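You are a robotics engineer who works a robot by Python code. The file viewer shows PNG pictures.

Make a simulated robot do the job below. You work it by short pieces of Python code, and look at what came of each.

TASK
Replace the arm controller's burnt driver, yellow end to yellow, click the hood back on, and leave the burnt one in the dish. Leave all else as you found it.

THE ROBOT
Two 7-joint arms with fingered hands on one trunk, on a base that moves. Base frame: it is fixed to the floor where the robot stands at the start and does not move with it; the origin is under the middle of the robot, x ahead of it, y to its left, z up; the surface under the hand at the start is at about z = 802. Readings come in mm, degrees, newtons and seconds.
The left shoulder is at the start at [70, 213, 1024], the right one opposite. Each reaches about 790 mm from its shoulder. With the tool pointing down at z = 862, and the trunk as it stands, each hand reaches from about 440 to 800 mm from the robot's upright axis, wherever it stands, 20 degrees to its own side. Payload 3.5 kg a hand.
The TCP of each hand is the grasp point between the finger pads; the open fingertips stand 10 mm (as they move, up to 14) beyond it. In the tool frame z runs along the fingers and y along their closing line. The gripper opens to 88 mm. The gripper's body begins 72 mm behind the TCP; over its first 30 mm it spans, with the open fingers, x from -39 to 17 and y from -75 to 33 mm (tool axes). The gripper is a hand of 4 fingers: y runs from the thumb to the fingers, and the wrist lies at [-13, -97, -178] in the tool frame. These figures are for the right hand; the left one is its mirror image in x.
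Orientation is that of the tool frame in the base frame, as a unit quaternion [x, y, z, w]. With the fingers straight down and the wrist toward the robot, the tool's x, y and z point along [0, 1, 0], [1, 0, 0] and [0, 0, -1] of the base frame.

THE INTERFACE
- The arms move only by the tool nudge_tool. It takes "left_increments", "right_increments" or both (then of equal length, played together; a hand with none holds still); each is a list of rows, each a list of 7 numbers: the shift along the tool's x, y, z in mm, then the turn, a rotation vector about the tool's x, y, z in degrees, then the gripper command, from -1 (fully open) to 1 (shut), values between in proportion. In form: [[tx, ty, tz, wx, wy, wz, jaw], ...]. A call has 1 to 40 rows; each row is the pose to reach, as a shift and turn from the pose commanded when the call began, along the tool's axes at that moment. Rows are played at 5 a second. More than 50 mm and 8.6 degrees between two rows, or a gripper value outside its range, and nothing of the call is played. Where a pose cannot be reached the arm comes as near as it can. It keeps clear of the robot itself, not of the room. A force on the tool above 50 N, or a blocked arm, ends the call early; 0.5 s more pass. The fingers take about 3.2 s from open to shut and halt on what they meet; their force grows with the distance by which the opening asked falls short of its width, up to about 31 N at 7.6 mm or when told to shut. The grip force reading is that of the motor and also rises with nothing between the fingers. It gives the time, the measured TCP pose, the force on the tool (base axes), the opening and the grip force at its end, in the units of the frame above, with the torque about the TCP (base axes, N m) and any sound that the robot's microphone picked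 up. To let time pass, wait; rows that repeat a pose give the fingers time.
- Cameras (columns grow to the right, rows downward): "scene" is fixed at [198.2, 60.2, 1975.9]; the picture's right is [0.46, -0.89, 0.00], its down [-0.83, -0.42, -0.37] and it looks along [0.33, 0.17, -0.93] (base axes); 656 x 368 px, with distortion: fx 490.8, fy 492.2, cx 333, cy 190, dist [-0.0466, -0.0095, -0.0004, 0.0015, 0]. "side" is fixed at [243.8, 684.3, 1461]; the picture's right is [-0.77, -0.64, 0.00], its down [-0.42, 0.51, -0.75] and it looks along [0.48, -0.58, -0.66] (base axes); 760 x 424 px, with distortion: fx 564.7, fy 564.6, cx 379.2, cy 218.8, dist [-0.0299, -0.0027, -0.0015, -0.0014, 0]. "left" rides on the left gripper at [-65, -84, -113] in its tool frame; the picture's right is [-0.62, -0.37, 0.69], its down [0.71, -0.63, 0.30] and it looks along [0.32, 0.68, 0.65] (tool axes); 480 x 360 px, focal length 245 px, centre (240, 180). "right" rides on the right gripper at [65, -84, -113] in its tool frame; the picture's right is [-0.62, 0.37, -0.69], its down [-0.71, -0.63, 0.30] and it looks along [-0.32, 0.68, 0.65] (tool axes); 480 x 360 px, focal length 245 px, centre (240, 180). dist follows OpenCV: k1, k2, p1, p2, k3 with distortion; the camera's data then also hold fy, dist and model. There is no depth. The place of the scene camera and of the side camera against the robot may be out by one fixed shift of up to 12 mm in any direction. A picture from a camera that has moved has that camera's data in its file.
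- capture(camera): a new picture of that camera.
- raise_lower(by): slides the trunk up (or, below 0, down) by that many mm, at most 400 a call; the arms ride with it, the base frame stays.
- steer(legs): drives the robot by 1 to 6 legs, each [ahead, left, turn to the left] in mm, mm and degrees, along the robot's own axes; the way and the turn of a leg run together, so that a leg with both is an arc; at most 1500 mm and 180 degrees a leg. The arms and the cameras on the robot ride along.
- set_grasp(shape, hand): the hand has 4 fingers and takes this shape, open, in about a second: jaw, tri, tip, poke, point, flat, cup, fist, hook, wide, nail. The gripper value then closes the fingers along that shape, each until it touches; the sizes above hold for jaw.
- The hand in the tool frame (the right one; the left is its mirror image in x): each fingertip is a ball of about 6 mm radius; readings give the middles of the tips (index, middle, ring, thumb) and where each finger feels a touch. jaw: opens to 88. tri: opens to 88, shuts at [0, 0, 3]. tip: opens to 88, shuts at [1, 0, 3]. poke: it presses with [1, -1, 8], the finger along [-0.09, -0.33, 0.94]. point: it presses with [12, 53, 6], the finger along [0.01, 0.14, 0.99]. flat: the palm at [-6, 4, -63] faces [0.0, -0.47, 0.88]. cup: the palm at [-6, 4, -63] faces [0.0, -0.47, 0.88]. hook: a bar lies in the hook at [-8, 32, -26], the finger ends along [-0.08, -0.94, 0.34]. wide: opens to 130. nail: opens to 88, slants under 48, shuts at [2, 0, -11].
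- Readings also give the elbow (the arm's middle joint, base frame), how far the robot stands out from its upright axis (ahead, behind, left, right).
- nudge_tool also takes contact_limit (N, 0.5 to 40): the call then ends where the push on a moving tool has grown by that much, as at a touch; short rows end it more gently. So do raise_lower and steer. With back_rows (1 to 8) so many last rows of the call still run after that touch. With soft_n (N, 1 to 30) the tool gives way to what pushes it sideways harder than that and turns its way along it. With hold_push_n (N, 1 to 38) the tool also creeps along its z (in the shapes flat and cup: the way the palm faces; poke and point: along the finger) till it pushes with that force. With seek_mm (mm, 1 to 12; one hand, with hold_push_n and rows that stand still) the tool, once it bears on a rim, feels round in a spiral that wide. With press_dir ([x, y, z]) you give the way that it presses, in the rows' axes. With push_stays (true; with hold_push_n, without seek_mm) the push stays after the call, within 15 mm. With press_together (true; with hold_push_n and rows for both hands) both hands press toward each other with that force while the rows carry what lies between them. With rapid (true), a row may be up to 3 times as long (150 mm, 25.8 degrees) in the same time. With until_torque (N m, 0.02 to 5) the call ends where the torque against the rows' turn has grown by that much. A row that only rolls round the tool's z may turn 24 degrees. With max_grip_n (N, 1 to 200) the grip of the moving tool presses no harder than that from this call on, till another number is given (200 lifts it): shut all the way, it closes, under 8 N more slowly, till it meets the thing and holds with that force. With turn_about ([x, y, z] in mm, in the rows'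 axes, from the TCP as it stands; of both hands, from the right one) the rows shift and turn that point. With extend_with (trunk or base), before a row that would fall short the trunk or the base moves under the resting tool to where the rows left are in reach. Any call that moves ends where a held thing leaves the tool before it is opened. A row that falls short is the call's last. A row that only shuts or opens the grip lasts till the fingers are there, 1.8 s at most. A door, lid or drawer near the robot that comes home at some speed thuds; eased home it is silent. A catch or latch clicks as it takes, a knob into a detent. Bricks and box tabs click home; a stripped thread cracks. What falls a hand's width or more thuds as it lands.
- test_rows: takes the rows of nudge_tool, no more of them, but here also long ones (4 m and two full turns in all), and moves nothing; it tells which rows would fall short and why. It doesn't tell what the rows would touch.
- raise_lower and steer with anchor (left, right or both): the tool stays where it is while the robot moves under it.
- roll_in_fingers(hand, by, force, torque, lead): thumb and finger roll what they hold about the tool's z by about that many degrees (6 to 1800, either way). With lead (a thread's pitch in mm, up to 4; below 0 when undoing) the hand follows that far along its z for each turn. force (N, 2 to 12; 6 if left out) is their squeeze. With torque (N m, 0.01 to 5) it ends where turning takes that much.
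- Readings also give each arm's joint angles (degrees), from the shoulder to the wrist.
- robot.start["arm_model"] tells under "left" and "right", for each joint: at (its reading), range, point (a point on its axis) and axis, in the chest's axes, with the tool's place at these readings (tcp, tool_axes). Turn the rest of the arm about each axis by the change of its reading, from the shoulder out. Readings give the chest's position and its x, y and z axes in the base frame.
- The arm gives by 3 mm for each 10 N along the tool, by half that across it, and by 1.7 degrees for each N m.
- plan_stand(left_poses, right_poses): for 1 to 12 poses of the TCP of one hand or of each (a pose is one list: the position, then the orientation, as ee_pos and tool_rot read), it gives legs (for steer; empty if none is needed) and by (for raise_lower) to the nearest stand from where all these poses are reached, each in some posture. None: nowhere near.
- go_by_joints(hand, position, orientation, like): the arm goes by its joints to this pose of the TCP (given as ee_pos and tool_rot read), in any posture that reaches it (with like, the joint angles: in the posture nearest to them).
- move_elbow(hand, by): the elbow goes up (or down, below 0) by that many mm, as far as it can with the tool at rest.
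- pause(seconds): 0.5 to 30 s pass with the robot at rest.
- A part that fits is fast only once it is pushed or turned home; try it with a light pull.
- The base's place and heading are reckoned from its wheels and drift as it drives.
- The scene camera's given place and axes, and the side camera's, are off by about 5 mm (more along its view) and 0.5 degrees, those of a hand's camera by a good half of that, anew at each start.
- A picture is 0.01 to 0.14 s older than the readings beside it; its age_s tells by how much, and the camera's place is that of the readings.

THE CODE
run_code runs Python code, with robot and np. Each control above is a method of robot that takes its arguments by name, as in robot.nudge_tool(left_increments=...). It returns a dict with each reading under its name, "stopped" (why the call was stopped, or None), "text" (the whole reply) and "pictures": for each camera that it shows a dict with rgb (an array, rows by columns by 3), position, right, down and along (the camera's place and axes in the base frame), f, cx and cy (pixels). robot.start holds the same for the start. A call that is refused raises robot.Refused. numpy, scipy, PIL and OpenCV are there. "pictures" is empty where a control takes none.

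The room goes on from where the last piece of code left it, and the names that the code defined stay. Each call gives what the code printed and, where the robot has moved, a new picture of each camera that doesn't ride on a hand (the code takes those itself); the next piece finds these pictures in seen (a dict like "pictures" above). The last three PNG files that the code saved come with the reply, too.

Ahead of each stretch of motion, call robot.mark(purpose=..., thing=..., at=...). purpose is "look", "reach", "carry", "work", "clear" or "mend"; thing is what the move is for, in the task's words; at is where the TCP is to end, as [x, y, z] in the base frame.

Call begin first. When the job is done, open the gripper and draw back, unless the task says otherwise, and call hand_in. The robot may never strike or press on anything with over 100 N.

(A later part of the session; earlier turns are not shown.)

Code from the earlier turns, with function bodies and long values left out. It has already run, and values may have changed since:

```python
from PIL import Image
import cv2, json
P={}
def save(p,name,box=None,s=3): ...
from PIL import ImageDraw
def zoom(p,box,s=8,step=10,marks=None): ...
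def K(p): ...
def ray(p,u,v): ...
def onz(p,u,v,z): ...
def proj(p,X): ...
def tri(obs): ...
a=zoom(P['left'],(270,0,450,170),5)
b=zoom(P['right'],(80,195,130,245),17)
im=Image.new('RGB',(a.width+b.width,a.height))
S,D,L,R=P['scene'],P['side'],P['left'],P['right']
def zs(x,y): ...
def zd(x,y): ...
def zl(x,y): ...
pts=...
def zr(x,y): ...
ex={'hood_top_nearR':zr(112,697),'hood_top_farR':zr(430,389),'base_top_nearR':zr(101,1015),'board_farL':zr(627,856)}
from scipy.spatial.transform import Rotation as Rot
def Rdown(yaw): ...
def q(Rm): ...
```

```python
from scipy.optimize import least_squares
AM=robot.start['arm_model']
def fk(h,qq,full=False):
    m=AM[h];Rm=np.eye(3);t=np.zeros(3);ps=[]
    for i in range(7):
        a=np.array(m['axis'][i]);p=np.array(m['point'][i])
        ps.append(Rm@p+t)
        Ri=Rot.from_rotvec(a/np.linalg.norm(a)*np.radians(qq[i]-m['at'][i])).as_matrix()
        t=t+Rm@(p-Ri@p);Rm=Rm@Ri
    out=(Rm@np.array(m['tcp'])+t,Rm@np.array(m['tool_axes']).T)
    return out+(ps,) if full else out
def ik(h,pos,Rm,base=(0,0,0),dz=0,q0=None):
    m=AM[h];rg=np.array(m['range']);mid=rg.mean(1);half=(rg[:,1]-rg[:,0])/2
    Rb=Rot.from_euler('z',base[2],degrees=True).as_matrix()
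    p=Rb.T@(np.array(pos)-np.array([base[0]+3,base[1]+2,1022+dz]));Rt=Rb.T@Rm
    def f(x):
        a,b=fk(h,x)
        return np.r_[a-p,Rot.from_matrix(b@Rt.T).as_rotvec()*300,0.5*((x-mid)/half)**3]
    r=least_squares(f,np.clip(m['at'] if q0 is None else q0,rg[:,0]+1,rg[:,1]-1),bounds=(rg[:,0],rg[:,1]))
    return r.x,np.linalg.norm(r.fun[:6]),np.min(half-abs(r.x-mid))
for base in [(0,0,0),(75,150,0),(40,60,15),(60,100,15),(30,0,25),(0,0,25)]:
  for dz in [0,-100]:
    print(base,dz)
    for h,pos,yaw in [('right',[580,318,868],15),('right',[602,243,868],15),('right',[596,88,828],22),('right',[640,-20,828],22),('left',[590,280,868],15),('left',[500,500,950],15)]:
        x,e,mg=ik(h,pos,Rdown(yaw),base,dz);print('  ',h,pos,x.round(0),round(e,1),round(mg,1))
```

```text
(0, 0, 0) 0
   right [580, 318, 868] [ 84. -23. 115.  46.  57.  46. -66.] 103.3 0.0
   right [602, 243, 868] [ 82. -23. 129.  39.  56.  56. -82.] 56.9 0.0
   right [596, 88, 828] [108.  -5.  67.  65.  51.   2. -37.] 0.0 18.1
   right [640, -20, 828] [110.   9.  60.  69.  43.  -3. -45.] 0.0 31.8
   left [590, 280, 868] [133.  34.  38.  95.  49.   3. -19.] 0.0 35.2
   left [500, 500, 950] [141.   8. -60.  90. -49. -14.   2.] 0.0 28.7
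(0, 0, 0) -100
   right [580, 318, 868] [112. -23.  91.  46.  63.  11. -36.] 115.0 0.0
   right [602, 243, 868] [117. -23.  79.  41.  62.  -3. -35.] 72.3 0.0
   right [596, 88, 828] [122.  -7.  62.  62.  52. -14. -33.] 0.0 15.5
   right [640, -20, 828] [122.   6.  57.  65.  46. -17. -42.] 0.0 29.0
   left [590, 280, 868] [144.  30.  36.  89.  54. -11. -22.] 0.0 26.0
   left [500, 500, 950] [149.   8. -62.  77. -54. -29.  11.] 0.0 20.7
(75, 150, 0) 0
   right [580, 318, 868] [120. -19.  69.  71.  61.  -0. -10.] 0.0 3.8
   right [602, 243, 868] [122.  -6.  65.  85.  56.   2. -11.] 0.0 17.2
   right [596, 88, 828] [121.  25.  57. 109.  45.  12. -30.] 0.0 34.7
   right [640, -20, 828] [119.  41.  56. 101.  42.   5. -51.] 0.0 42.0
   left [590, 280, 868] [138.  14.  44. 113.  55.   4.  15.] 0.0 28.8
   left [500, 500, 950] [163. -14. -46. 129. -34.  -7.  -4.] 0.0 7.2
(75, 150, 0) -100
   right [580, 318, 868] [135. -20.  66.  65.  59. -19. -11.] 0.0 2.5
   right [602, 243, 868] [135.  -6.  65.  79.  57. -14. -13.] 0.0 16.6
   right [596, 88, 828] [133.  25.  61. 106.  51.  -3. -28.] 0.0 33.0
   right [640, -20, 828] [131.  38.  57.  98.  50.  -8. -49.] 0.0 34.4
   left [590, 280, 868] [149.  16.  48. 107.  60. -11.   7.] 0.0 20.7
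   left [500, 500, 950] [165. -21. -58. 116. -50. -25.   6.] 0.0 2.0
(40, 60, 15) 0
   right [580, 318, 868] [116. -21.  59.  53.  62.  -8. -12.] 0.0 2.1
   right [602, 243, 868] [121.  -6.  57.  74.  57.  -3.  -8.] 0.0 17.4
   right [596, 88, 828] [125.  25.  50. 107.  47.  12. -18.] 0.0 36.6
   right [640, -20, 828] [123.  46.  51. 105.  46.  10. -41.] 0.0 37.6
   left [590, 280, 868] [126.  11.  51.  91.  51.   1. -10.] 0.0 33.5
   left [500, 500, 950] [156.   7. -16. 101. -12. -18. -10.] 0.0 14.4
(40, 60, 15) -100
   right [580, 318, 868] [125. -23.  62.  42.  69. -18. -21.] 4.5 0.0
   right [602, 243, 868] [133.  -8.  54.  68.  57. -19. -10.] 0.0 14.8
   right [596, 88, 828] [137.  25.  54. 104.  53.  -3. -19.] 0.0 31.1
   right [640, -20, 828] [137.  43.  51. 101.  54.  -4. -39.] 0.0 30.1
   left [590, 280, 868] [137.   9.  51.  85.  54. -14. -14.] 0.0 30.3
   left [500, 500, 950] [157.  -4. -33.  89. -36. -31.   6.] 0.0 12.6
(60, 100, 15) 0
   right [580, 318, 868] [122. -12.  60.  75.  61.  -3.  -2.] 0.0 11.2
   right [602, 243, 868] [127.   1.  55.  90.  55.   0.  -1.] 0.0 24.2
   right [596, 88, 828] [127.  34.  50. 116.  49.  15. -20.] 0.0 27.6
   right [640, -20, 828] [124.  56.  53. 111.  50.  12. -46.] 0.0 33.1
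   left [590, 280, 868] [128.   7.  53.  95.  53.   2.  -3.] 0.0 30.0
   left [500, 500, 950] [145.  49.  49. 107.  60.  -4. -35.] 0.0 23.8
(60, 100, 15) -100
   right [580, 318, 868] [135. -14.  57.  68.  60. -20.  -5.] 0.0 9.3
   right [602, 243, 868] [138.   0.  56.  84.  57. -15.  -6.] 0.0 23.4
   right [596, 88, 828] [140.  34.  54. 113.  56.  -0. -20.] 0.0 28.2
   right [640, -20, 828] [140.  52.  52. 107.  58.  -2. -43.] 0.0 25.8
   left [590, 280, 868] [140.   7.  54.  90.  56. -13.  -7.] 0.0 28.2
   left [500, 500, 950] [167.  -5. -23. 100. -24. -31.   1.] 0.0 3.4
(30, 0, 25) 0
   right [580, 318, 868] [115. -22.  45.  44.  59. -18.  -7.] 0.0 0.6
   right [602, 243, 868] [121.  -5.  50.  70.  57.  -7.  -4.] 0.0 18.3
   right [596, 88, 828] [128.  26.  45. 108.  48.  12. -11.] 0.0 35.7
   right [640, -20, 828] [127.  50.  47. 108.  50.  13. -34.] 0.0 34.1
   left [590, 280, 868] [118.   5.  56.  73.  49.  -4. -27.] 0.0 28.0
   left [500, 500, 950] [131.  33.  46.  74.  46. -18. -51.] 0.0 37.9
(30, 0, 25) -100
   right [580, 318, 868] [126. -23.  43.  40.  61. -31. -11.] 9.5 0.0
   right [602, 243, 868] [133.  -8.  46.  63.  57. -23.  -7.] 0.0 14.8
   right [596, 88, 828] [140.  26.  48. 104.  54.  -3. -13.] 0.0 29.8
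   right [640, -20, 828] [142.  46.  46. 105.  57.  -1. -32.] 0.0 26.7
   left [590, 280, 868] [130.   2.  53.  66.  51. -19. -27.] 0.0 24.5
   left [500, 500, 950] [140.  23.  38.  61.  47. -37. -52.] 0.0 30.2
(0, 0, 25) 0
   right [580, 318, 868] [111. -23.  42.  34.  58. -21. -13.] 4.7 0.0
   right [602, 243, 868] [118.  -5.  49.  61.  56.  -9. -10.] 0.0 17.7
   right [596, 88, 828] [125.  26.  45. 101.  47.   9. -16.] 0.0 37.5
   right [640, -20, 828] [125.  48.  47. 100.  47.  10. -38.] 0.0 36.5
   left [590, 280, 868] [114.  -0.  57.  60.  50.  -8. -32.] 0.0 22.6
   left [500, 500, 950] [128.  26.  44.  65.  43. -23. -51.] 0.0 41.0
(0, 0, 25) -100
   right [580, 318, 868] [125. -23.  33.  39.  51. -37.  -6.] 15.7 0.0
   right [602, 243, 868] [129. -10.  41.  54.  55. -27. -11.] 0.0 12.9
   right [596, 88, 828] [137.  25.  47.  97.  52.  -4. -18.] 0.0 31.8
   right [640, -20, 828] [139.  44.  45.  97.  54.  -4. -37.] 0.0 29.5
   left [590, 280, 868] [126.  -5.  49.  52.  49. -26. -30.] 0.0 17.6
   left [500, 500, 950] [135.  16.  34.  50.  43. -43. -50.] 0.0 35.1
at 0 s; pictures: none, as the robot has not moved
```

```python
robot.mark(purpose="reach",thing="arm controller's hood",at=[315,589,1051])
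r=robot.steer(legs=[[75,92,15]],anchor="right")
print(r['text'])
LOG=[]
def snap(cams=('left','right')):
    out={}
    for c in cams:
        rr=robot.capture(camera=c);p=rr['pictures'][c];p['cam']=c
        p['rd']={k:v for k,v in rr.items() if k not in('pictures','text')}
        out[c]=p
    LOG.append(out);return out
s1=snap()
print(s1['left']['rd'].keys())
save(np.hstack([s1['left']['rgb'],s1['right']['rgb']]),'c.png',None,2)
```

```text
time: 3.3
left_ee_pos: [311.9, 589.5, 1052.3]
left_tool_rot: [0.606, 0.795, -0.001, 0.0]
left_contact_force: [0.5, -0.4, 0.6]
left_torque: [-0.02, 0.0, 0.01]
left_finger_gap: 87.4
left_grip_force: 0.0
left_shape: jaw
left_fingertips: [[-4.9, 49.5, 2.1], [9.0, 50.0, 2.6], [23.5, 50.1, 0.0], [0.3, -50.2, 1.0]]
left_joint angles: [169.7, -7.3, -67.6, 114.9, -56.9, -31.8, -18.6]
left_elbow: [136.6, 327.5, 1312.7]
right_ee_pos: [559.1, 53.6, 1052.1]
right_tool_rot: [0.704, 0.71, -0.002, -0.002]
right_contact_force: [0.9, -0.6, -0.3]
right_torque: [0.0, -0.02, -0.01]
right_finger_gap: 87.9
right_grip_force: 0.1
right_shape: jaw
right_fingertips: [[5.0, 48.8, 1.9], [-8.5, 50.7, 3.2], [-22.9, 50.2, 0.0], [0.2, -50.7, 1.6]]
right_joint angles: [169.8, 19.9, 39.2, 111.6, 55.4, -25.8, 1.4]
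right_elbow: [275.1, -149.0, 1300.6]
trunk travel left (down, up): [-587.0, 253.0]
robot x, y, heading: [60.2, 95.7, 15.7]
stands out: [529.0, 265.0, 464.0, 365.0]
chest position: [64.1, 100.3, 1023.1]
chest axes: [[0.9647, 0.2632, -0.0021], [-0.2632, 0.9647, -0.0006], [0.0019, 0.0011, 1.0]]
dict_keys(['stopped', 'taken'])
at 3 s; pictures: scene, side, c.png
```

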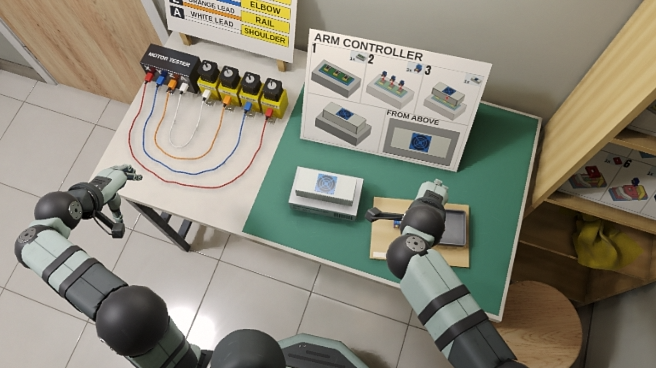

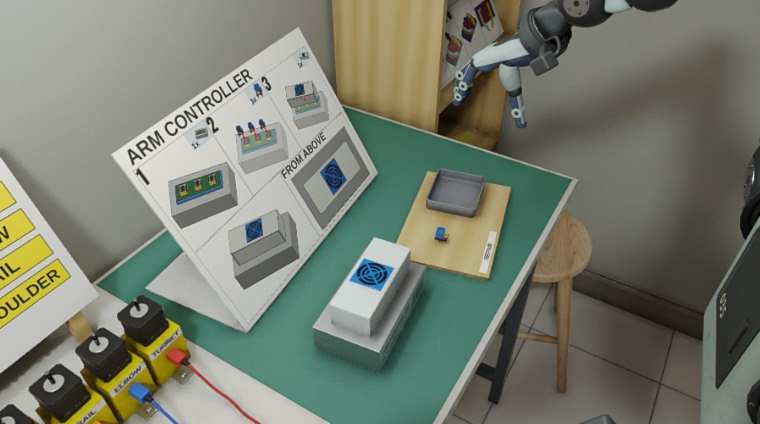

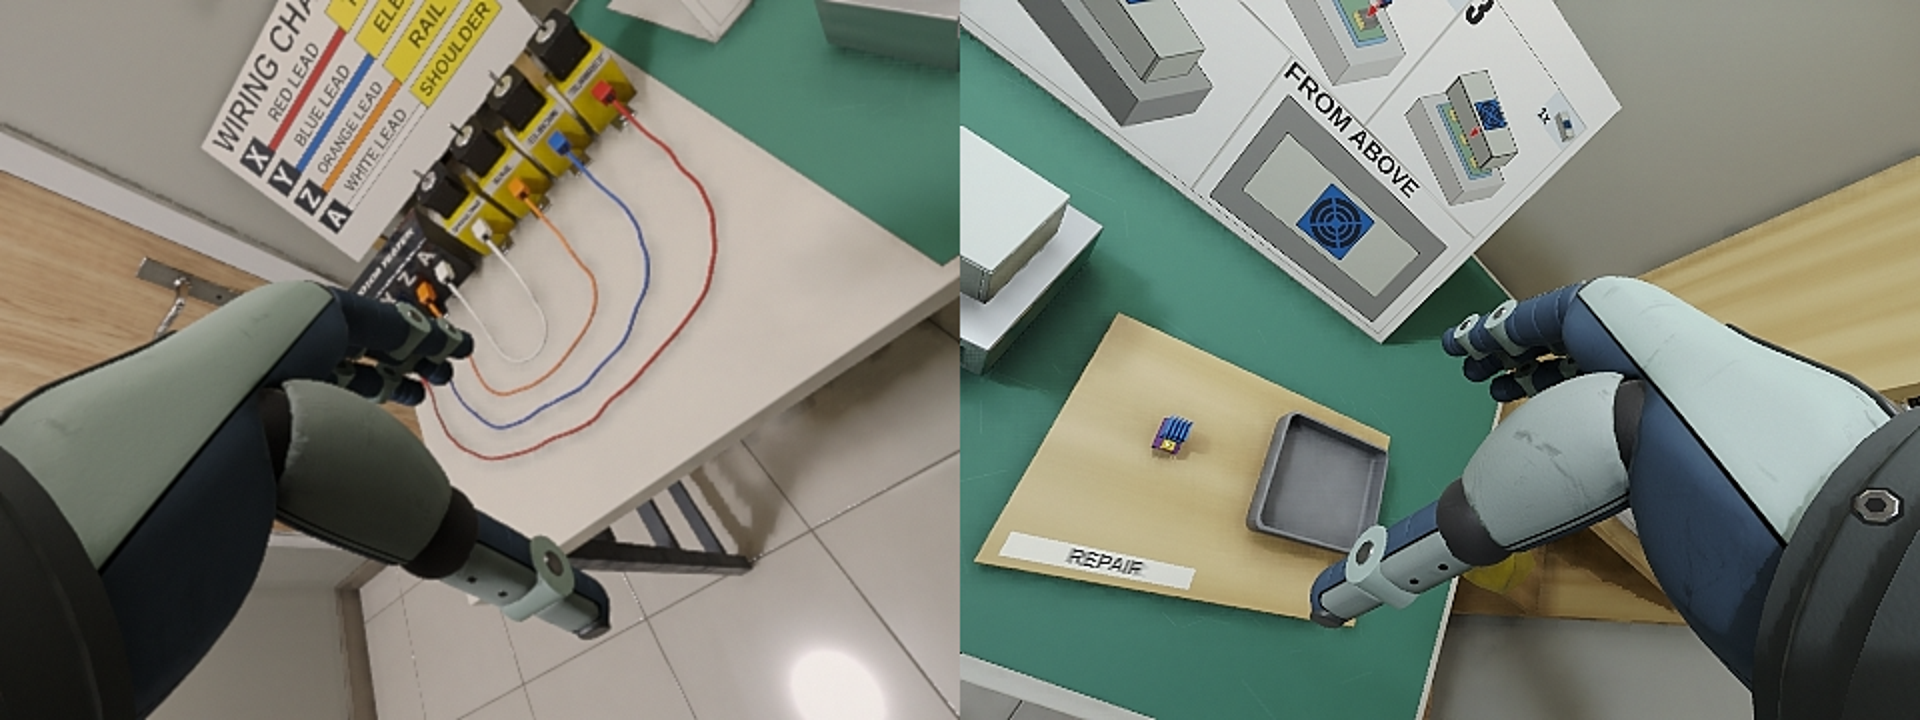

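```python
from scipy.interpolate import PchipInterpolator
from scipy.spatial.transform import Slerp
ST=r
CMD={h:(np.array(r[h+'_ee_pos'],float),Rot.from_quat(r[h+'_tool_rot']).as_matrix()) for h in('left','right')}
GR={'left':-1.,'right':-1.}
def meas(h,st=None):
    st=st or ST
    return np.array(st[h+'_ee_pos'],float),Rot.from_quat(st[h+'_tool_rot']).as_matrix()
def row(h,p,Rm,g):
    p0,R0=CMD[h]
    return [float(v) for v in np.r_[R0.T@(np.array(p)-p0),Rot.from_matrix(R0.T@Rm).as_rotvec(degrees=True),g]]
def path(h,wps,Rend=None,g=None,vmax=40,n=None,hold=0):
    p0,R0=CMD[h];Rend=R0 if Rend is None else Rend
    W=np.array([p0]+[list(w) for w in wps],float)
    s=np.r_[0,np.cumsum(np.maximum(np.linalg.norm(np.diff(W,axis=0),axis=1),1e-3))]
    f=PchipInterpolator(s/s[-1],W)
    ang=np.degrees(Rot.from_matrix(R0.T@Rend).magnitude())
    if n is None: n=int(max(2,np.ceil(1.6*s[-1]/vmax),np.ceil(1.6*ang/7)))
    sl=Slerp([0,1],Rot.from_matrix([R0,Rend]))
    rows=[]
    for i in range(1,n+1):
        t=i/n;t=t*t*(3-2*t)
        rows.append(row(h,f(t),sl(t).as_matrix(),GR[h] if g is None else g))
    return rows+[rows[-1]]*hold
def yawof(Rm): return np.degrees(np.arctan2(Rm[1,1],Rm[0,1]))
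def brief(r,hs=('left','right')):
    print('t',r.get('time'),'stopped',r['stopped'])
    for l in r['text'].split('\n'):
        k=l.split(':')[0]
        if k in('time','trunk travel left (down, up)','robot x, y, heading','stands out','chest position','chest axes') or 'elbow' in k: continue
        if k.startswith(('left_','right_')) and not k.startswith(tuple(hs)): continue
        print('  ',l)
def run(left=None,right=None,quiet=False,**kw):
    global ST
    a={}
    if left is not None:a['left_increments']=left
    if right is not None:a['right_increments']=right
    r=robot.nudge_tool(**a,**kw);ST=r
    hs=[]
    for h,rows in(('left',left),('right',right)):
        if rows is None: continue
        hs.append(h);GR[h]=rows[-1][6]
        if r['stopped'] or 'hold_push_n' in kw or 'soft_n' in kw: CMD[h]=meas(h)
        else:
            p0,R0=CMD[h];CMD[h]=(p0+R0@np.array(rows[-1][:3]),R0@Rot.from_rotvec(rows[-1][3:6],degrees=True).as_matrix())
    if not quiet:
        brief(r,hs)
        for h in hs: print('  cmd',h,CMD[h][0],round(yawof(CMD[h][1]),2),'meas yaw',round(yawof(meas(h)[1]),2),'z axis',meas(h)[1][:,2]*57.3)
    return r
def snap(cams=('left','right')):
    out={}
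    for c in cams:
        p=robot.capture(camera=c)['pictures'][c];p['cam']=c
        p['st']={k:v for k,v in ST.items() if k not in('pictures','text')}
        out[c]=p
    LOG.append(out);return out
for c in('left','right'):
    s1[c]['st']=ST;P[c]['st']=robot.start
for c in P:P[c]['cam']=c
rows=path('left',[[560,310,985],[590,275,930]],Rdown(15.3))
t=robot.test_rows(left_increments=rows);print(len(rows),t['text'])
```

```text
19 left hand would fall short: row 6, 7, 8, 9, 10, 11, 12, 13, 14, 15, 16, 17, 18, 19 (row 6: the arm would meet the robot's body; short by 22.0 mm and 0.0 degrees; another posture of the arm reaches the last pose; with extend_with the robot looks for a place from which the rows are in reach)
left fingertips at the last pose, as now bent (base frame): [[637.0, 281.0, 928.0], [635.0, 295.0, 927.0], [631.0, 308.0, 930.0], [541.0, 260.0, 929.0]]
at 3 s; pictures: scene, side
```

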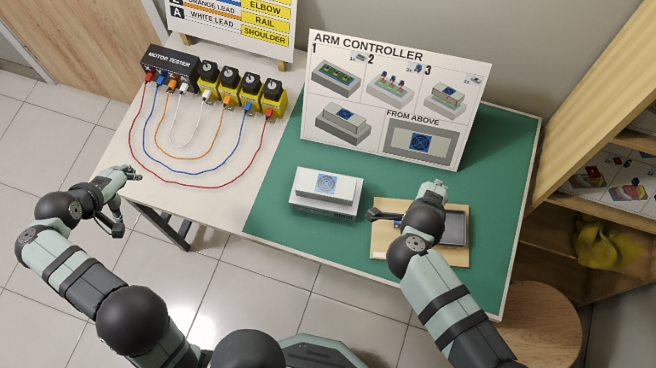

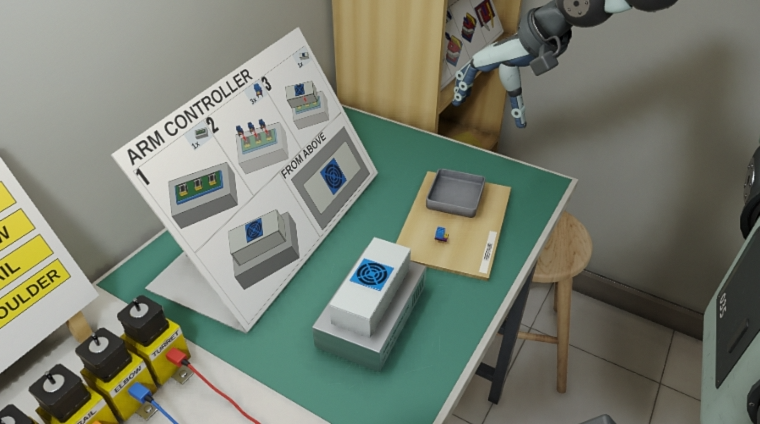

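```python
BASE=(62,99,15.26)
def fkw(h,qq,st=None):
    st=st or ST
    C=np.array(st['chest axes']).T;c=np.array(st['chest position'])
    p,Rm,ps=fk(h,qq,True);return c+C@p,C@Rm,[c+C@x for x in ps]
print(fkw('left',ST['left_joint angles'])[0],ST['left_ee_pos'])
x,e,mg=ik('left',[590,275,930],Rdown(15.3),BASE,0,[130,7,50,95,50,0,0]);print(x,e,mg)
q0=np.array(ST['left_joint angles'])
for t in np.linspace(0,1,11):
    p,Rm,ps=fkw('left',q0+(x-q0)*t);print(p,Rm[:,2],ps[3])
```

```text
[ 311.18  586.27 1052.32] [311.9, 589.5, 1052.3]
[135.7    6.22  54.45  92.78  55.05  -7.21  -3.9 ] 0.00045475488696573657 28.947172408993396
[ 311.18  586.27 1052.32] [-0.  0. -1.] [ 138.    328.03 1312.79]
[ 355.92  585.39 1020.29] [-0.08  0.02 -1.  ] [ 158.41  337.83 1307.11]
[400.21 574.81 988.57] [-0.14  0.04 -0.99] [ 177.94  346.27 1299.92]
[442.72 554.37 958.79] [-0.17  0.07 -0.98] [ 196.3   353.45 1291.54]
[481.97 524.6  932.73] [-0.18  0.1  -0.98] [ 213.25  359.53 1282.31]
[516.49 486.86 912.22] [-0.17  0.12 -0.98] [ 228.67  364.75 1272.55]
[545.02 443.34 898.87] [-0.15  0.12 -0.98] [ 242.48  369.37 1262.54]
[566.69 396.96 893.88] [-0.11  0.11 -0.99] [ 254.68  373.69 1252.51]
[581.09 351.06 897.74] [-0.07  0.09 -0.99] [ 265.33  378.   1242.62]
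[588.32 309.1  910.15] [-0.04  0.05 -1.  ] [ 274.52  382.6  1232.96]
[588.9  274.2  929.92] [-0. -0. -1.] [ 282.37  387.76 1223.53]
at 3 s; pictures: none, as the robot has not moved
```

```python
tgt=[575,300,985]
x,e,mg=ik('left',tgt,Rdown(15.3),BASE,0,[130,7,50,95,50,0,0]);print(x,e,mg)
zs_=[fkw('left',q0+(x-q0)*t)[0] for t in np.linspace(0,1,11)];print(np.array(zs_))
assert min(p[2] for p in zs_)>925
robot.mark(purpose="reach",thing="hood",at=tgt)
ST=robot.go_by_joints(hand='left',position=tgt,orientation=q(Rdown(15.3)),like=[float(v) for v in x])
brief(ST,('left',))
CMD['left']=(np.array(tgt,float),Rdown(15.3))
s2=snap()
save(np.hstack([s2['left']['rgb'],s2['right']['rgb']]),'c.png',None,2)
```

```text
[142.98  10.65  54.21  93.4   56.47 -13.98  -8.04] 0.0004444876317698397 27.023585198017685
[[ 311.18  586.27 1052.32]
 [ 352.94  585.27 1021.92]
 [ 394.66  575.06  993.38]
 [ 435.11  555.67  968.24]
 [ 472.87  527.76  948.06]
 [ 506.44  492.69  934.34]
 [ 534.42  452.56  928.28]
 [ 555.68  410.09  930.61]
 [ 569.48  368.37  941.39]
 [ 575.54  330.49  959.97]
 [ 574.01  299.26  984.92]]
t 7.7 stopped None
   left_ee_pos: [575.2, 300.2, 984.6]
   left_tool_rot: [0.606, 0.795, 0.002, -0.001]
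   left_contact_force: [-0.4, 0.3, 0.0]
   left_torque: [0.0, -0.01, 0.03]
   left_finger_gap: 87.4
   left_grip_force: 0.1
   left_shape: jaw
   left_fingertips: [[-4.9, 49.5, 2.1], [9.0, 50.0, 2.6], [23.5, 50.1, 0.0], [0.3, -50.2, 1.0]]
   left_joint angles: [144.0, 10.0, 52.9, 94.1, 55.1, -14.0, -7.1]
at 8 s; pictures: scene, side, c.png
```

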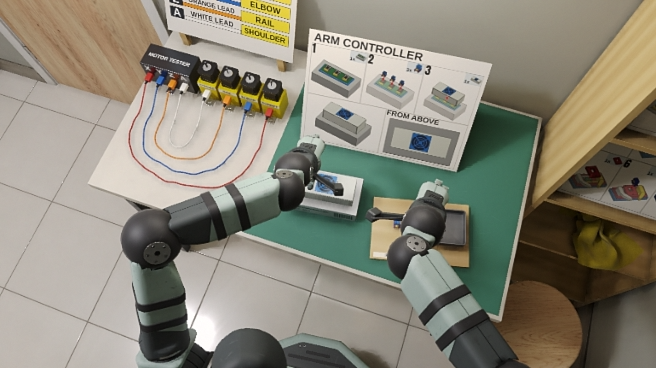

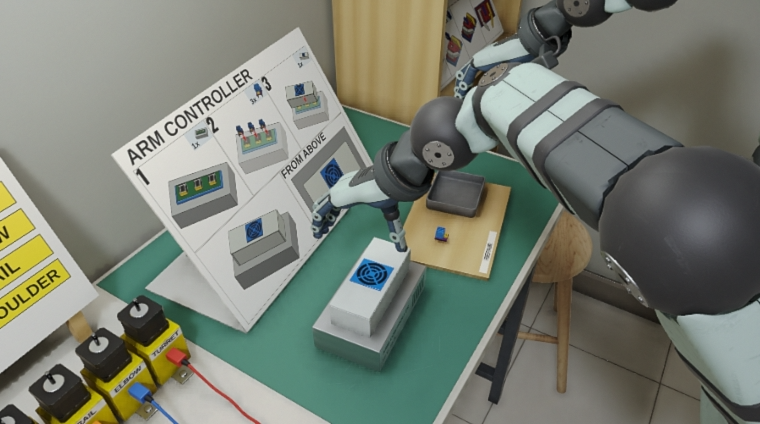

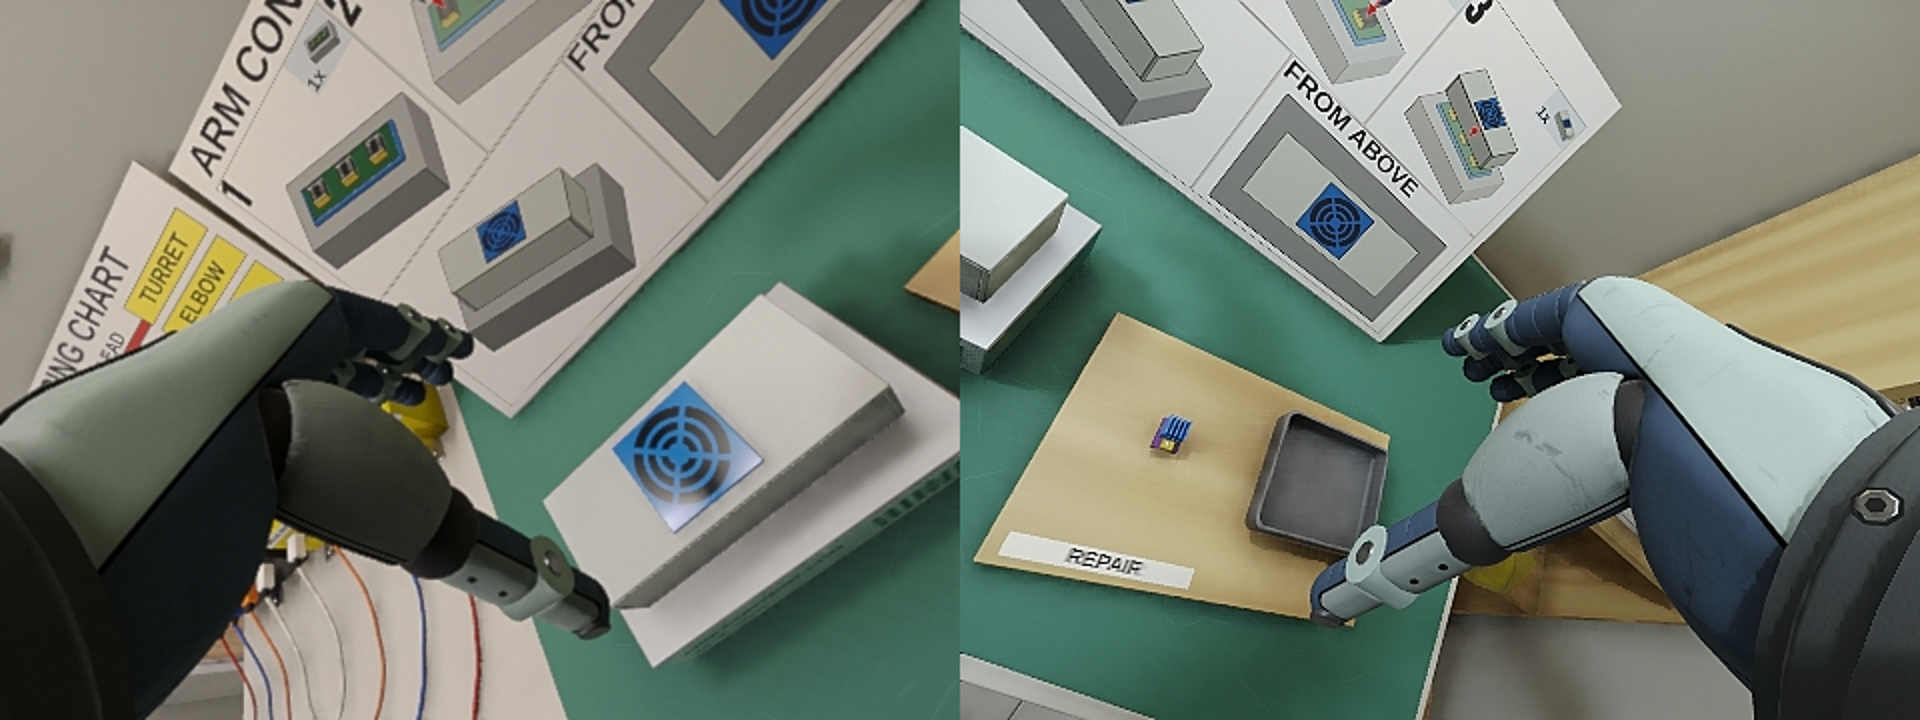

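```python
L2=s2['left']
def h2(p,x,y): return (p,x/2-.5,y/2-.5)
o2={'hood_top_nearL':h2(L2,614,606),'hood_top_nearR':h2(L2,889,385),'hood_top_farR':h2(L2,761,294),'hood_top_farL':h2(L2,543,501),'fan':h2(L2,681,454),'base_top_nearL':h2(L2,654,668),'board_farL':h2(L2,905,287)}
for k,v in o2.items():
    l=[o for o in pts[k] if o[0] is L]
    print(k,tri(l+[v]),tri(pts[k]+[v]),onz(*v,887))
p_,R_=meas('left')
tips=[p_+R_@np.array(t) for t in ST['left_fingertips']]
zoom(L2,(180,120,480,350),5,marks=[proj(L2,t) for t in tips]+[v[1:] for v in o2.values()]).save('a.png')
zoom(seen['side'],(300,180,430,280),8,marks=[proj(seen['side'],t) for t in tips]).save('b.png')
```

```text
hood_top_nearL (array([539.54, 337.01, 889.02]), [1.3, 1.3]) (array([543.62, 339.15, 887.15]), [2.6, 3.6, 1.5, 4.9]) [539.03 336.89 887.  ]
hood_top_nearR (array([573.95, 206.34, 895.6 ]), [0.1, 0.1]) (array([580.68, 205.57, 889.83]), [2.8, 3.2, 2.1, 4.8]) [576.54 205.9  887.  ]
hood_top_farR (array([628.14, 221.2 , 896.27]), [0.2, 0.2]) (array([636.43, 221.1 , 890.28]), [2.6, 2.8, 2.5, 4.4]) [633.29 221.29 887.  ]
hood_top_farL (array([592.62, 353.72, 894.66]), [0.6, 0.6]) (array([598.95, 356.89, 890.48]), [4.5, 1.3, 2.7, 4.8]) [595.2  358.33 887.  ]
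fan (array([582.97, 279.08, 895.86]), [0.1, 0.1]) (array([589.5 , 280.6 , 891.45]), [2.6, 3.8, 3.1, 4.6]) [586.16 281.97 887.  ]
base_top_nearL (array([514.41, 346.83, 851.97]), [0.1, 0.1]) (array([518.83, 348.95, 848.45]), [2.8, 3.6, 2.5, 4.4]) [514.05 328.11 887.  ]
board_farL (array([636.31, 172.22, 816.47]), [0.4, 0.4]) (array([640.7 , 170.12, 810.36]), [4.7, 1.3, 4.8, 2.0]) [605.43 183.25 887.  ]
at 8 s; pictures: a.png, b.png
```

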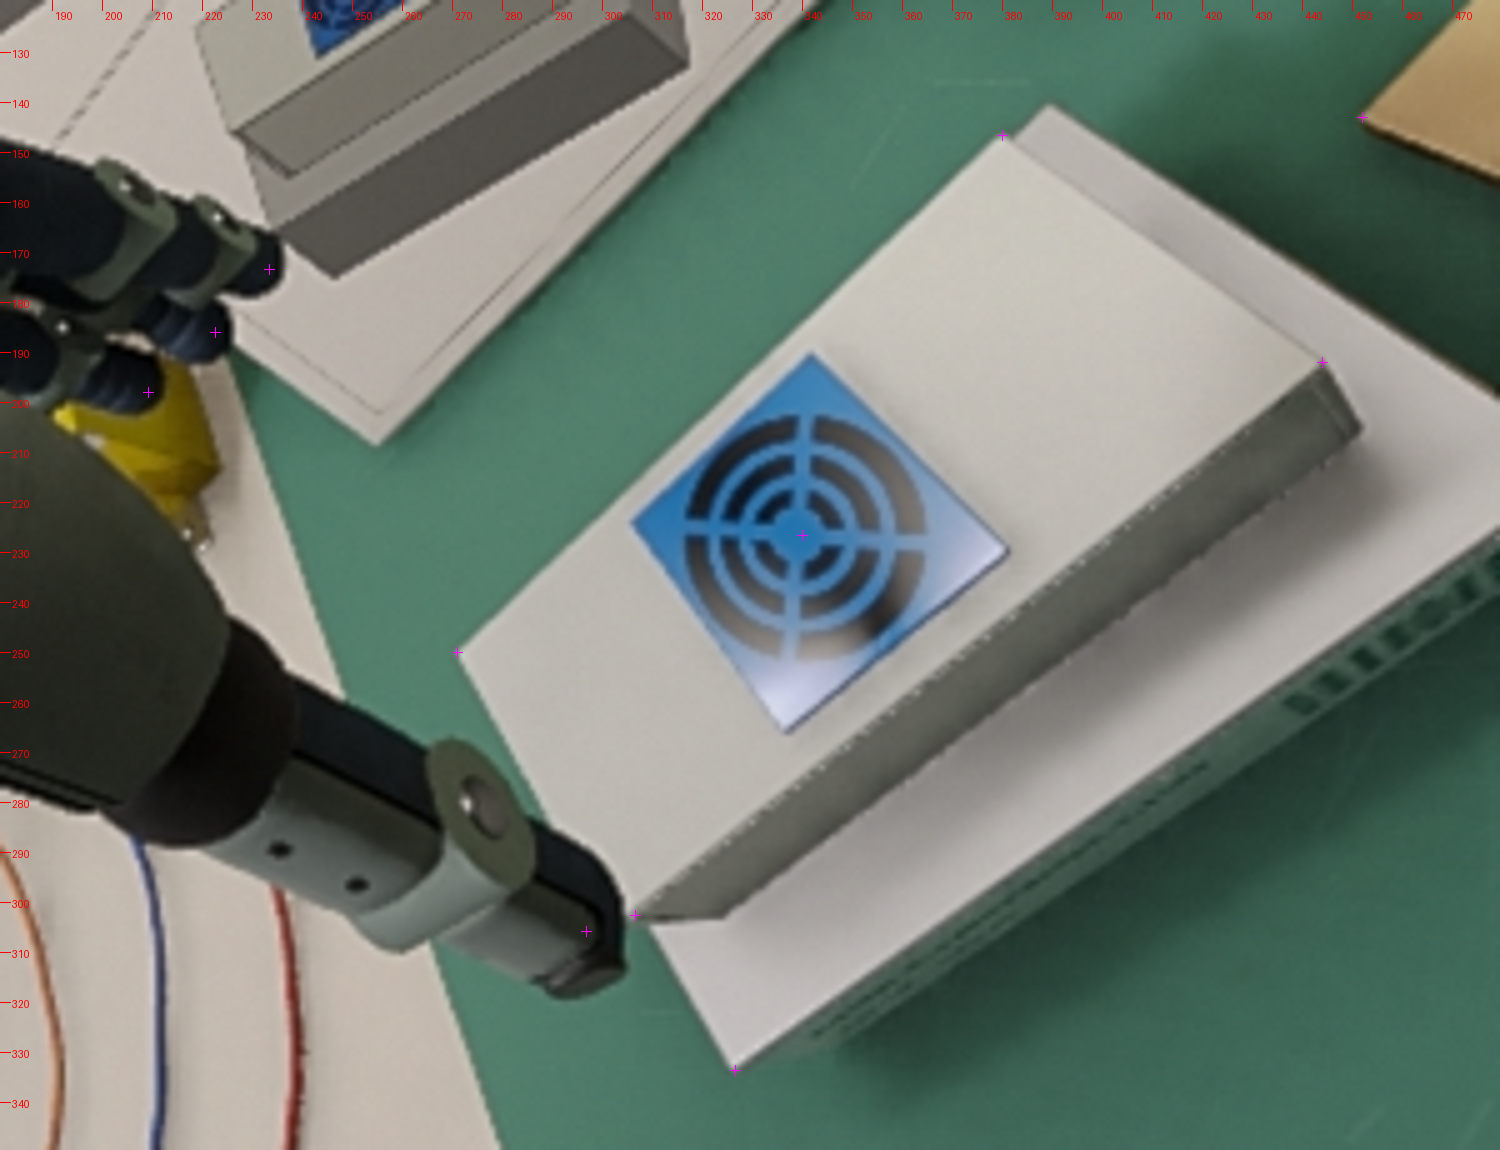

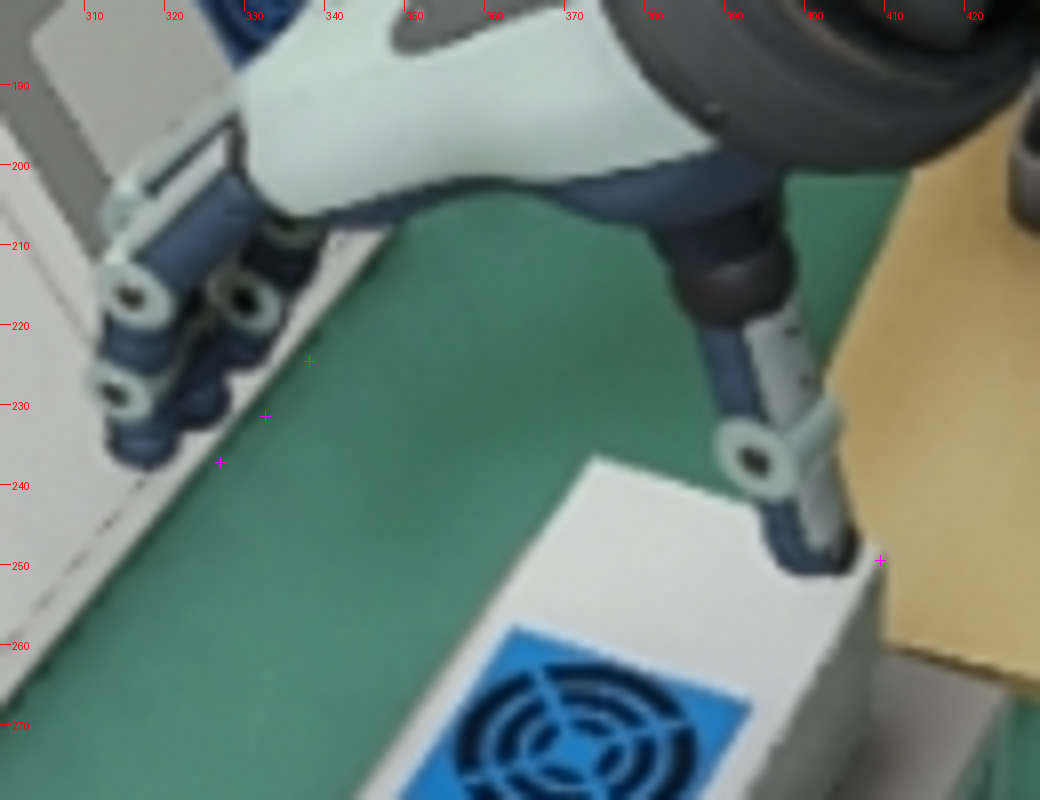

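```python
SIDE2=seen['side'];SCENE2=seen['scene']
robot.mark(purpose="reach",thing="hood",at=[585.5,276,872])
r=run(left=path('left',[[585,277,925],[585.5,276,872]],Rdown(15.4),vmax=25))
s3=snap(('left','side','right'))
save(s3['left'],'a.png',None,3)
zoom(s3['side'],(290,200,450,380),6).save('b.png')
```

```text
t 9.6 stopped None
   left_ee_pos: [584.9, 277.1, 871.3]
   left_tool_rot: [0.607, 0.795, 0.003, -0.001]
   left_contact_force: [-0.3, 0.0, -0.4]
   left_torque: [0.01, 0.04, -0.03]
   left_finger_gap: 87.4
   left_grip_force: 0.1
   left_shape: jaw
   left_fingertips: [[-4.9, 49.5, 2.1], [9.0, 50.0, 2.6], [23.5, 50.1, 0.0], [0.3, -50.2, 1.0]]
   left_joint angles: [131.9, 4.6, 49.6, 97.8, 49.9, 0.4, 1.3]
   left joints allow a turn about the tool's z of: [150.0, -50.0]
  cmd left [585.5 276.  872. ] 15.4 meas yaw 15.27 z axis [  0.12   0.34 -57.3 ]
at 10 s; pictures: scene, side, a.png, b.png
```

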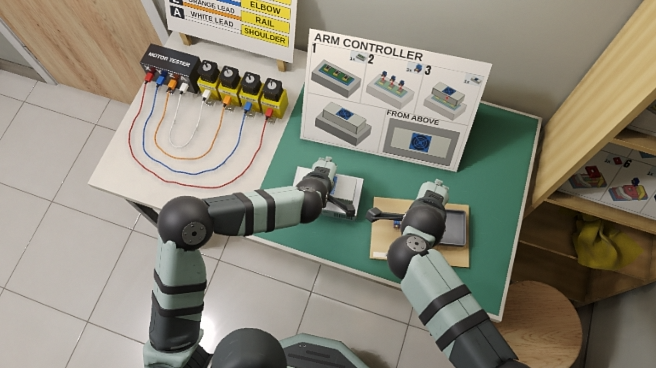

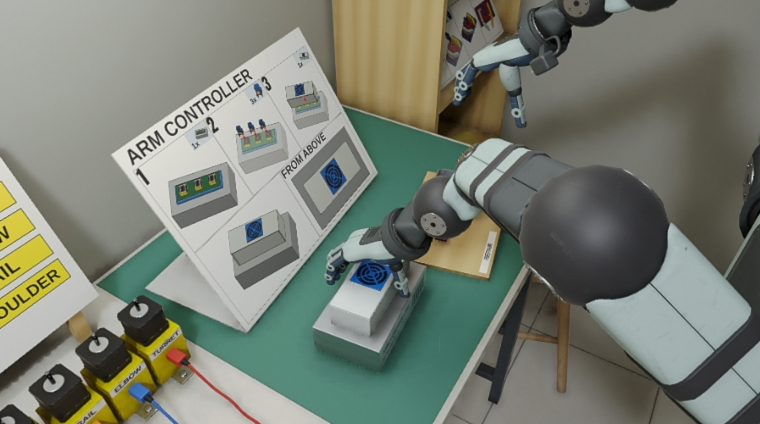

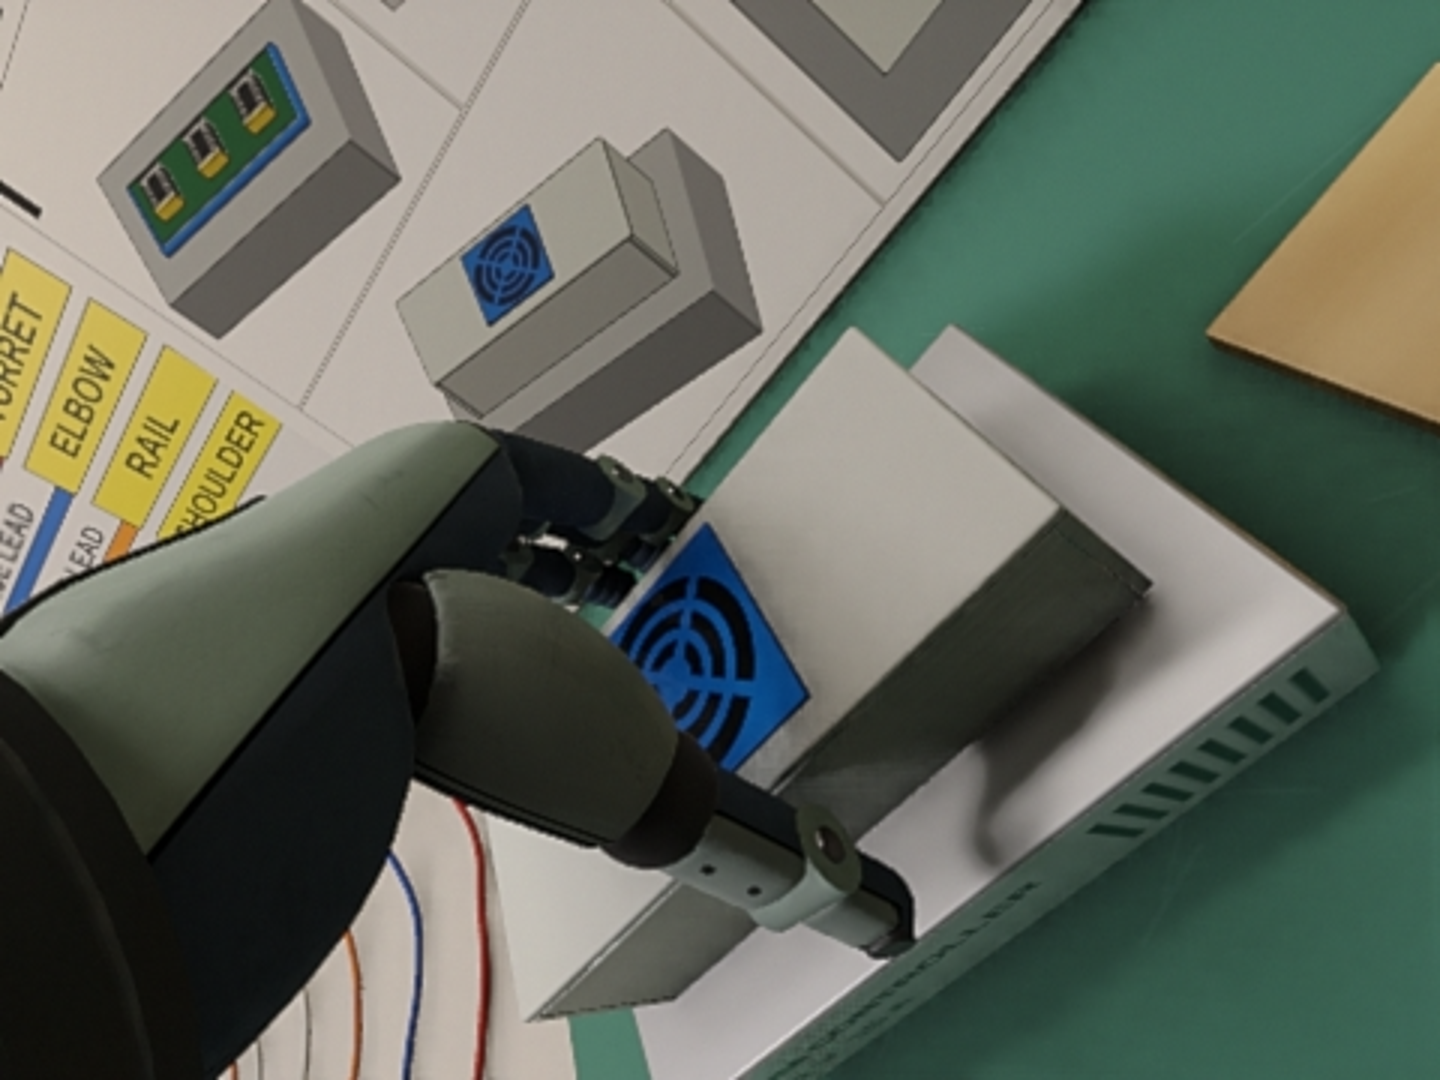

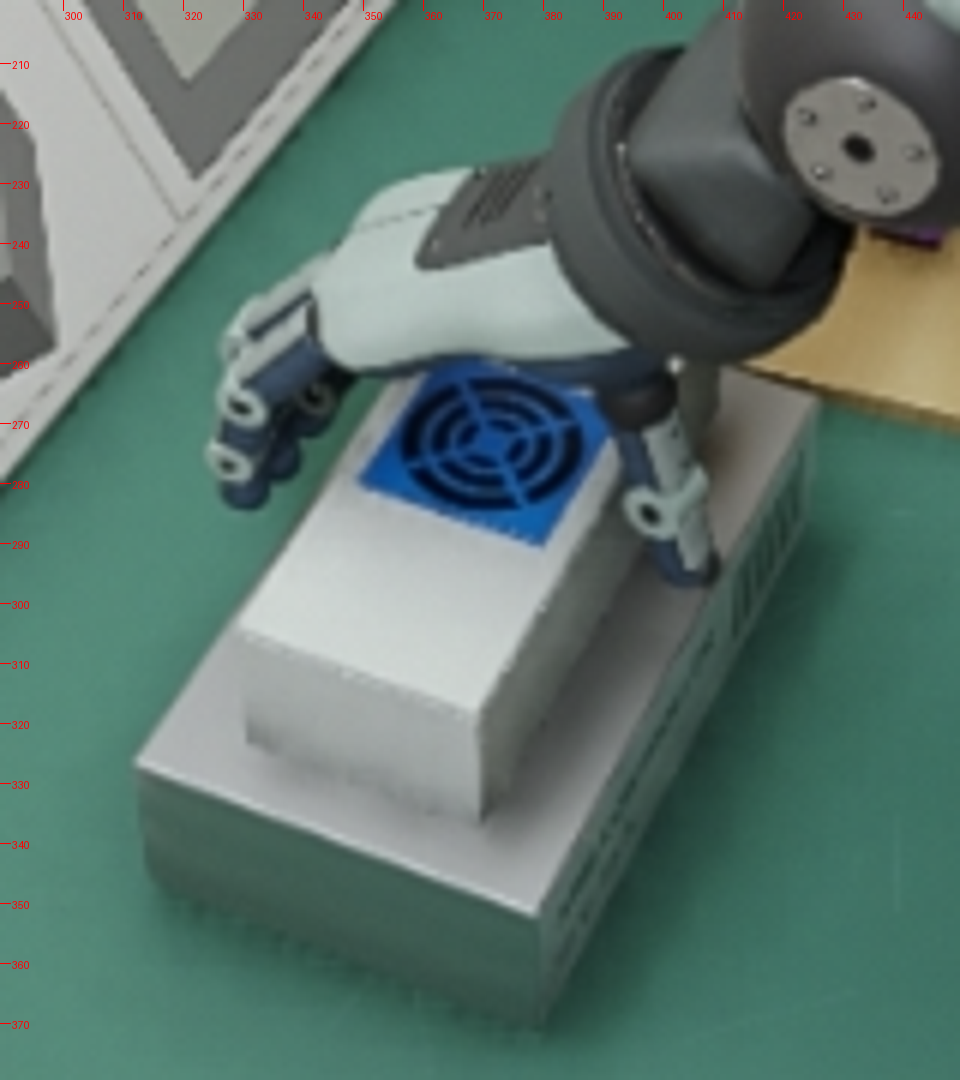

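```python
L3=s3['left'];R1=s2['right']
def h3(p,x,y): return (p,x/3-.5,y/3-.5)
OB={k:list(v) for k,v in pts.items()}
OB['hood_top_farL']=OB['hood_top_farL'][1:];OB['hood_top_farR']=OB['hood_top_farR'][1:]
OB['board_farL']=OB['board_farL'][:2]
def add(k,*o): OB.setdefault(k,[]).extend(o)
for k,v in ex.items(): add(k,v)
for k,v in o2.items(): add(k,v)
add('hood_top_farR',h3(L3,851,325));add('hood_top_nearR',h3(L3,1060,505));add('hood_top_nearL',h3(L3,524,1021));add('fan',h3(L3,679,680));add('base_top_nearR',h3(L3,1343,606));add('board_farL',h3(L3,1206,333))
add('base_top_farR',zs(753,216),zr(563,513),h2(L2,779,282),h3(L3,950,323))
add('hood_bot_nearR',zs(648,460),zl(523,275),zr(90,827),h2(L2,905,412),h3(L3,1153,585))
add('hood_bot_nearL',h2(L2,649,608),h3(L3,676,998))
add('sign_bl',(S,300.5,138),(D,246.5,332.5),h2(L,526,272),h2(L2,511,418))
add('sign_tl',(S,309.5,28.3),(D,111,154.3),h2(L,268,114),h2(L2,167,171))
add('sign_tr',(S,491.7,63.3),(D,298.5,26.3),h2(R,1619-960,106),h2(R1,1621-960,106))
add('sign_br',(S,456.7,171.3),(D,377.3,172),(R,209,171.2),h2(R1,1381-960,343))
add('fa_bl',(S,383,151.3),(D,322.3,230),zl(220,192),h2(L2,718,181),h3(L3,901,162),h2(R,1209-960,196),h2(R1,1210-960,195))
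add('p4_r',zl(122,352),h2(L2,635,264),h3(L3,762,330),zr(630,110))
TIPS=[(D,L2['st'],'left',3,(401.5,247)),(D,L2['st'],'left',2,(317.5,233.5)),(D,L3['st'],'left',3,(404,292.5)),(D,L3['st'],'left',2,(330.5,280)),
      (L2,L2['st'],'left',0,(230.5,172.5)),(L2,L2['st'],'left',2,(206,196)),(L2,L2['st'],'left',3,(295,304))]
CAMS=['scene','side','left','right']
def corr(p,x=None):
    x=CAL if x is None else x
    i=CAMS.index(p['cam']);dt=x[6*i:6*i+3];dr=x[6*i+3:6*i+6]
    A=np.array([p['right'],p['down'],p['along']]).T
    pos=np.array(p['position'])+A@dt;A=A@Rot.from_rotvec(dr,degrees=True).as_matrix()
    if i>=2 and p['st'] is robot.start:
        Rz=Rot.from_euler('z',x[26],degrees=True).as_matrix();pos=Rz@pos+[x[24],x[25],0];A=Rz@A
    o=dict(p);o.update(position=pos,right=A[:,0],down=A[:,1],along=A[:,2]);return o
def BA(verbose=True):
    global CAL,PT
    ks=[k for k in OB if len(OB[k])>1]
    X0=np.array([tri(OB[k])[0] for k in ks])
    sig=np.array([9,9,10,.5,.5,.5]*2+[2,2,3,.3,.3,.3]*2+[2,2,.3])
    def f(x):
        cc={};res=[]
        def C(p):
            if id(p) not in cc: cc[id(p)]=corr(p,x)
            return cc[id(p)]
        X=x[27:].reshape(-1,3)
        for k,Xk in zip(ks,X):
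            for p,u,v in OB[k]: res+=list((proj(C(p),Xk)-[u,v])/0.5)
        for p,st,h,i,uv in TIPS:
            a,b=meas(h,st);res+=list((proj(C(p),a+b@np.array(st[h+'_fingertips'][i]))-uv)/(1.5 if p['cam'] in('scene','side') else 2.5))
        return np.r_[res,x[:27]/sig]
    r=least_squares(f,np.r_[np.zeros(27),X0.ravel()],loss='soft_l1')
    CAL=r.x[:27];PT=dict(zip(ks,r.x[27:].reshape(-1,3)))
    if verbose:
        print(CAL[:24].reshape(4,6),CAL[24:])
        for k in ks: print(k,PT[k],[round(float(np.linalg.norm(proj(corr(p),PT[k])-[u,v])),1) for p,u,v in OB[k]])
        print(r.fun[-27-2*len(TIPS):-27])
BA()
hc=np.mean([PT['hood_top_'+k] for k in('nearL','nearR','farL','farR')],0)
d=PT['hood_top_nearL']-PT['hood_top_nearR']+PT['hood_top_farL']-PT['hood_top_farR']
print(hc,np.degrees(np.arctan2(-d[0],d[1])),np.linalg.norm(d)/2)
a,b=meas('left');print(b.T@(hc-a))
```

```text
[[ 2.57  9.38  2.26  0.02 -0.27  0.08]
 [11.08  1.67  3.42 -0.21 -0.12  0.18]
 [ 2.34  0.53 -0.62 -0.13  0.02  0.4 ]
 [-0.32 -0.99 -3.84 -0.24  0.03  0.23]] [-0.08 -0.44  0.16]
hood_top_nearL [536.62 338.12 888.63] [0.5, 0.2, 0.8, 3.6, 1.1]
hood_top_nearR [573.19 205.11 888.83] [0.5, 0.2, 0.4, 0.4, 0.1, 0.1]
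hood_top_farR [628.48 220.15 889.29] [0.3, 0.3, 0.2, 0.1, 0.4]
hood_top_farL [591.34 354.46 889.96] [0.9, 0.3, 0.3]
hood_bot_nearL [536.76 338.47 849.01] [0.3, 0.8, 0.7, 1.0, 0.6]
base_top_nearL [512.33 347.91 847.63] [0.1, 0.2, 0.2, 0.1]
base_top_nearR [557.55 185.65 847.43] [0.1, 0.2, 0.3, 0.3, 0.2]
base_top_farL [607.58 374.08 848.66] [0.3, 0.1, 0.3]
base_bot_nearL [512.32 347.47 805.47] [0.6, 0.1, 0.5]
fan [582.35 279.29 890.61] [0.3, 0.5, 0.4, 0.1, 0.1]
board_farL [635.3  171.4  809.62] [0.4, 0.1, 0.3, 0.5, 0.4]
yellow [585.79  88.5  823.45] [0.3, 0.1, 0.2]
base_top_farR [652.72 211.81 847.29] [0.3, 0.2, 0.1, 0.1]
hood_bot_nearR [573.77 205.43 846.53] [0.5, 0.2, 0.4, 0.8, 0.4]
sign_bl [698.68 419.42 804.46] [0.5, 0.2, 0.9, 0.8]
sign_tl [ 842.09  454.77 1067.81] [0.6, 0.1, 0.6, 0.4]
sign_tr [ 940.84   46.66 1067.05] [0.6, 0.3, 0.3, 0.1]
sign_br [798.04  10.26 804.86] [0.1, 0.1, 0.5, 0.2]
fa_bl [757.59 203.89 815.93] [0.2, 0.7, 0.1, 0.2, 0.3, 0.5, 0.5]
p4_r [740.02 274.54 817.37] [0.1, 1.1, 0.0, 0.6]
[ 0.24 -0.49  0.99  0.43  0.49  0.6   0.81  1.14 -0.13 -0.11  0.2   0.35
 -1.01 -0.4 ]
[582.41 279.46 889.18] 15.413010850894228 138.64831787644025
[  3.03  -1.72 -17.87]
at 10 s; pictures: none, as the robot has not moved
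```

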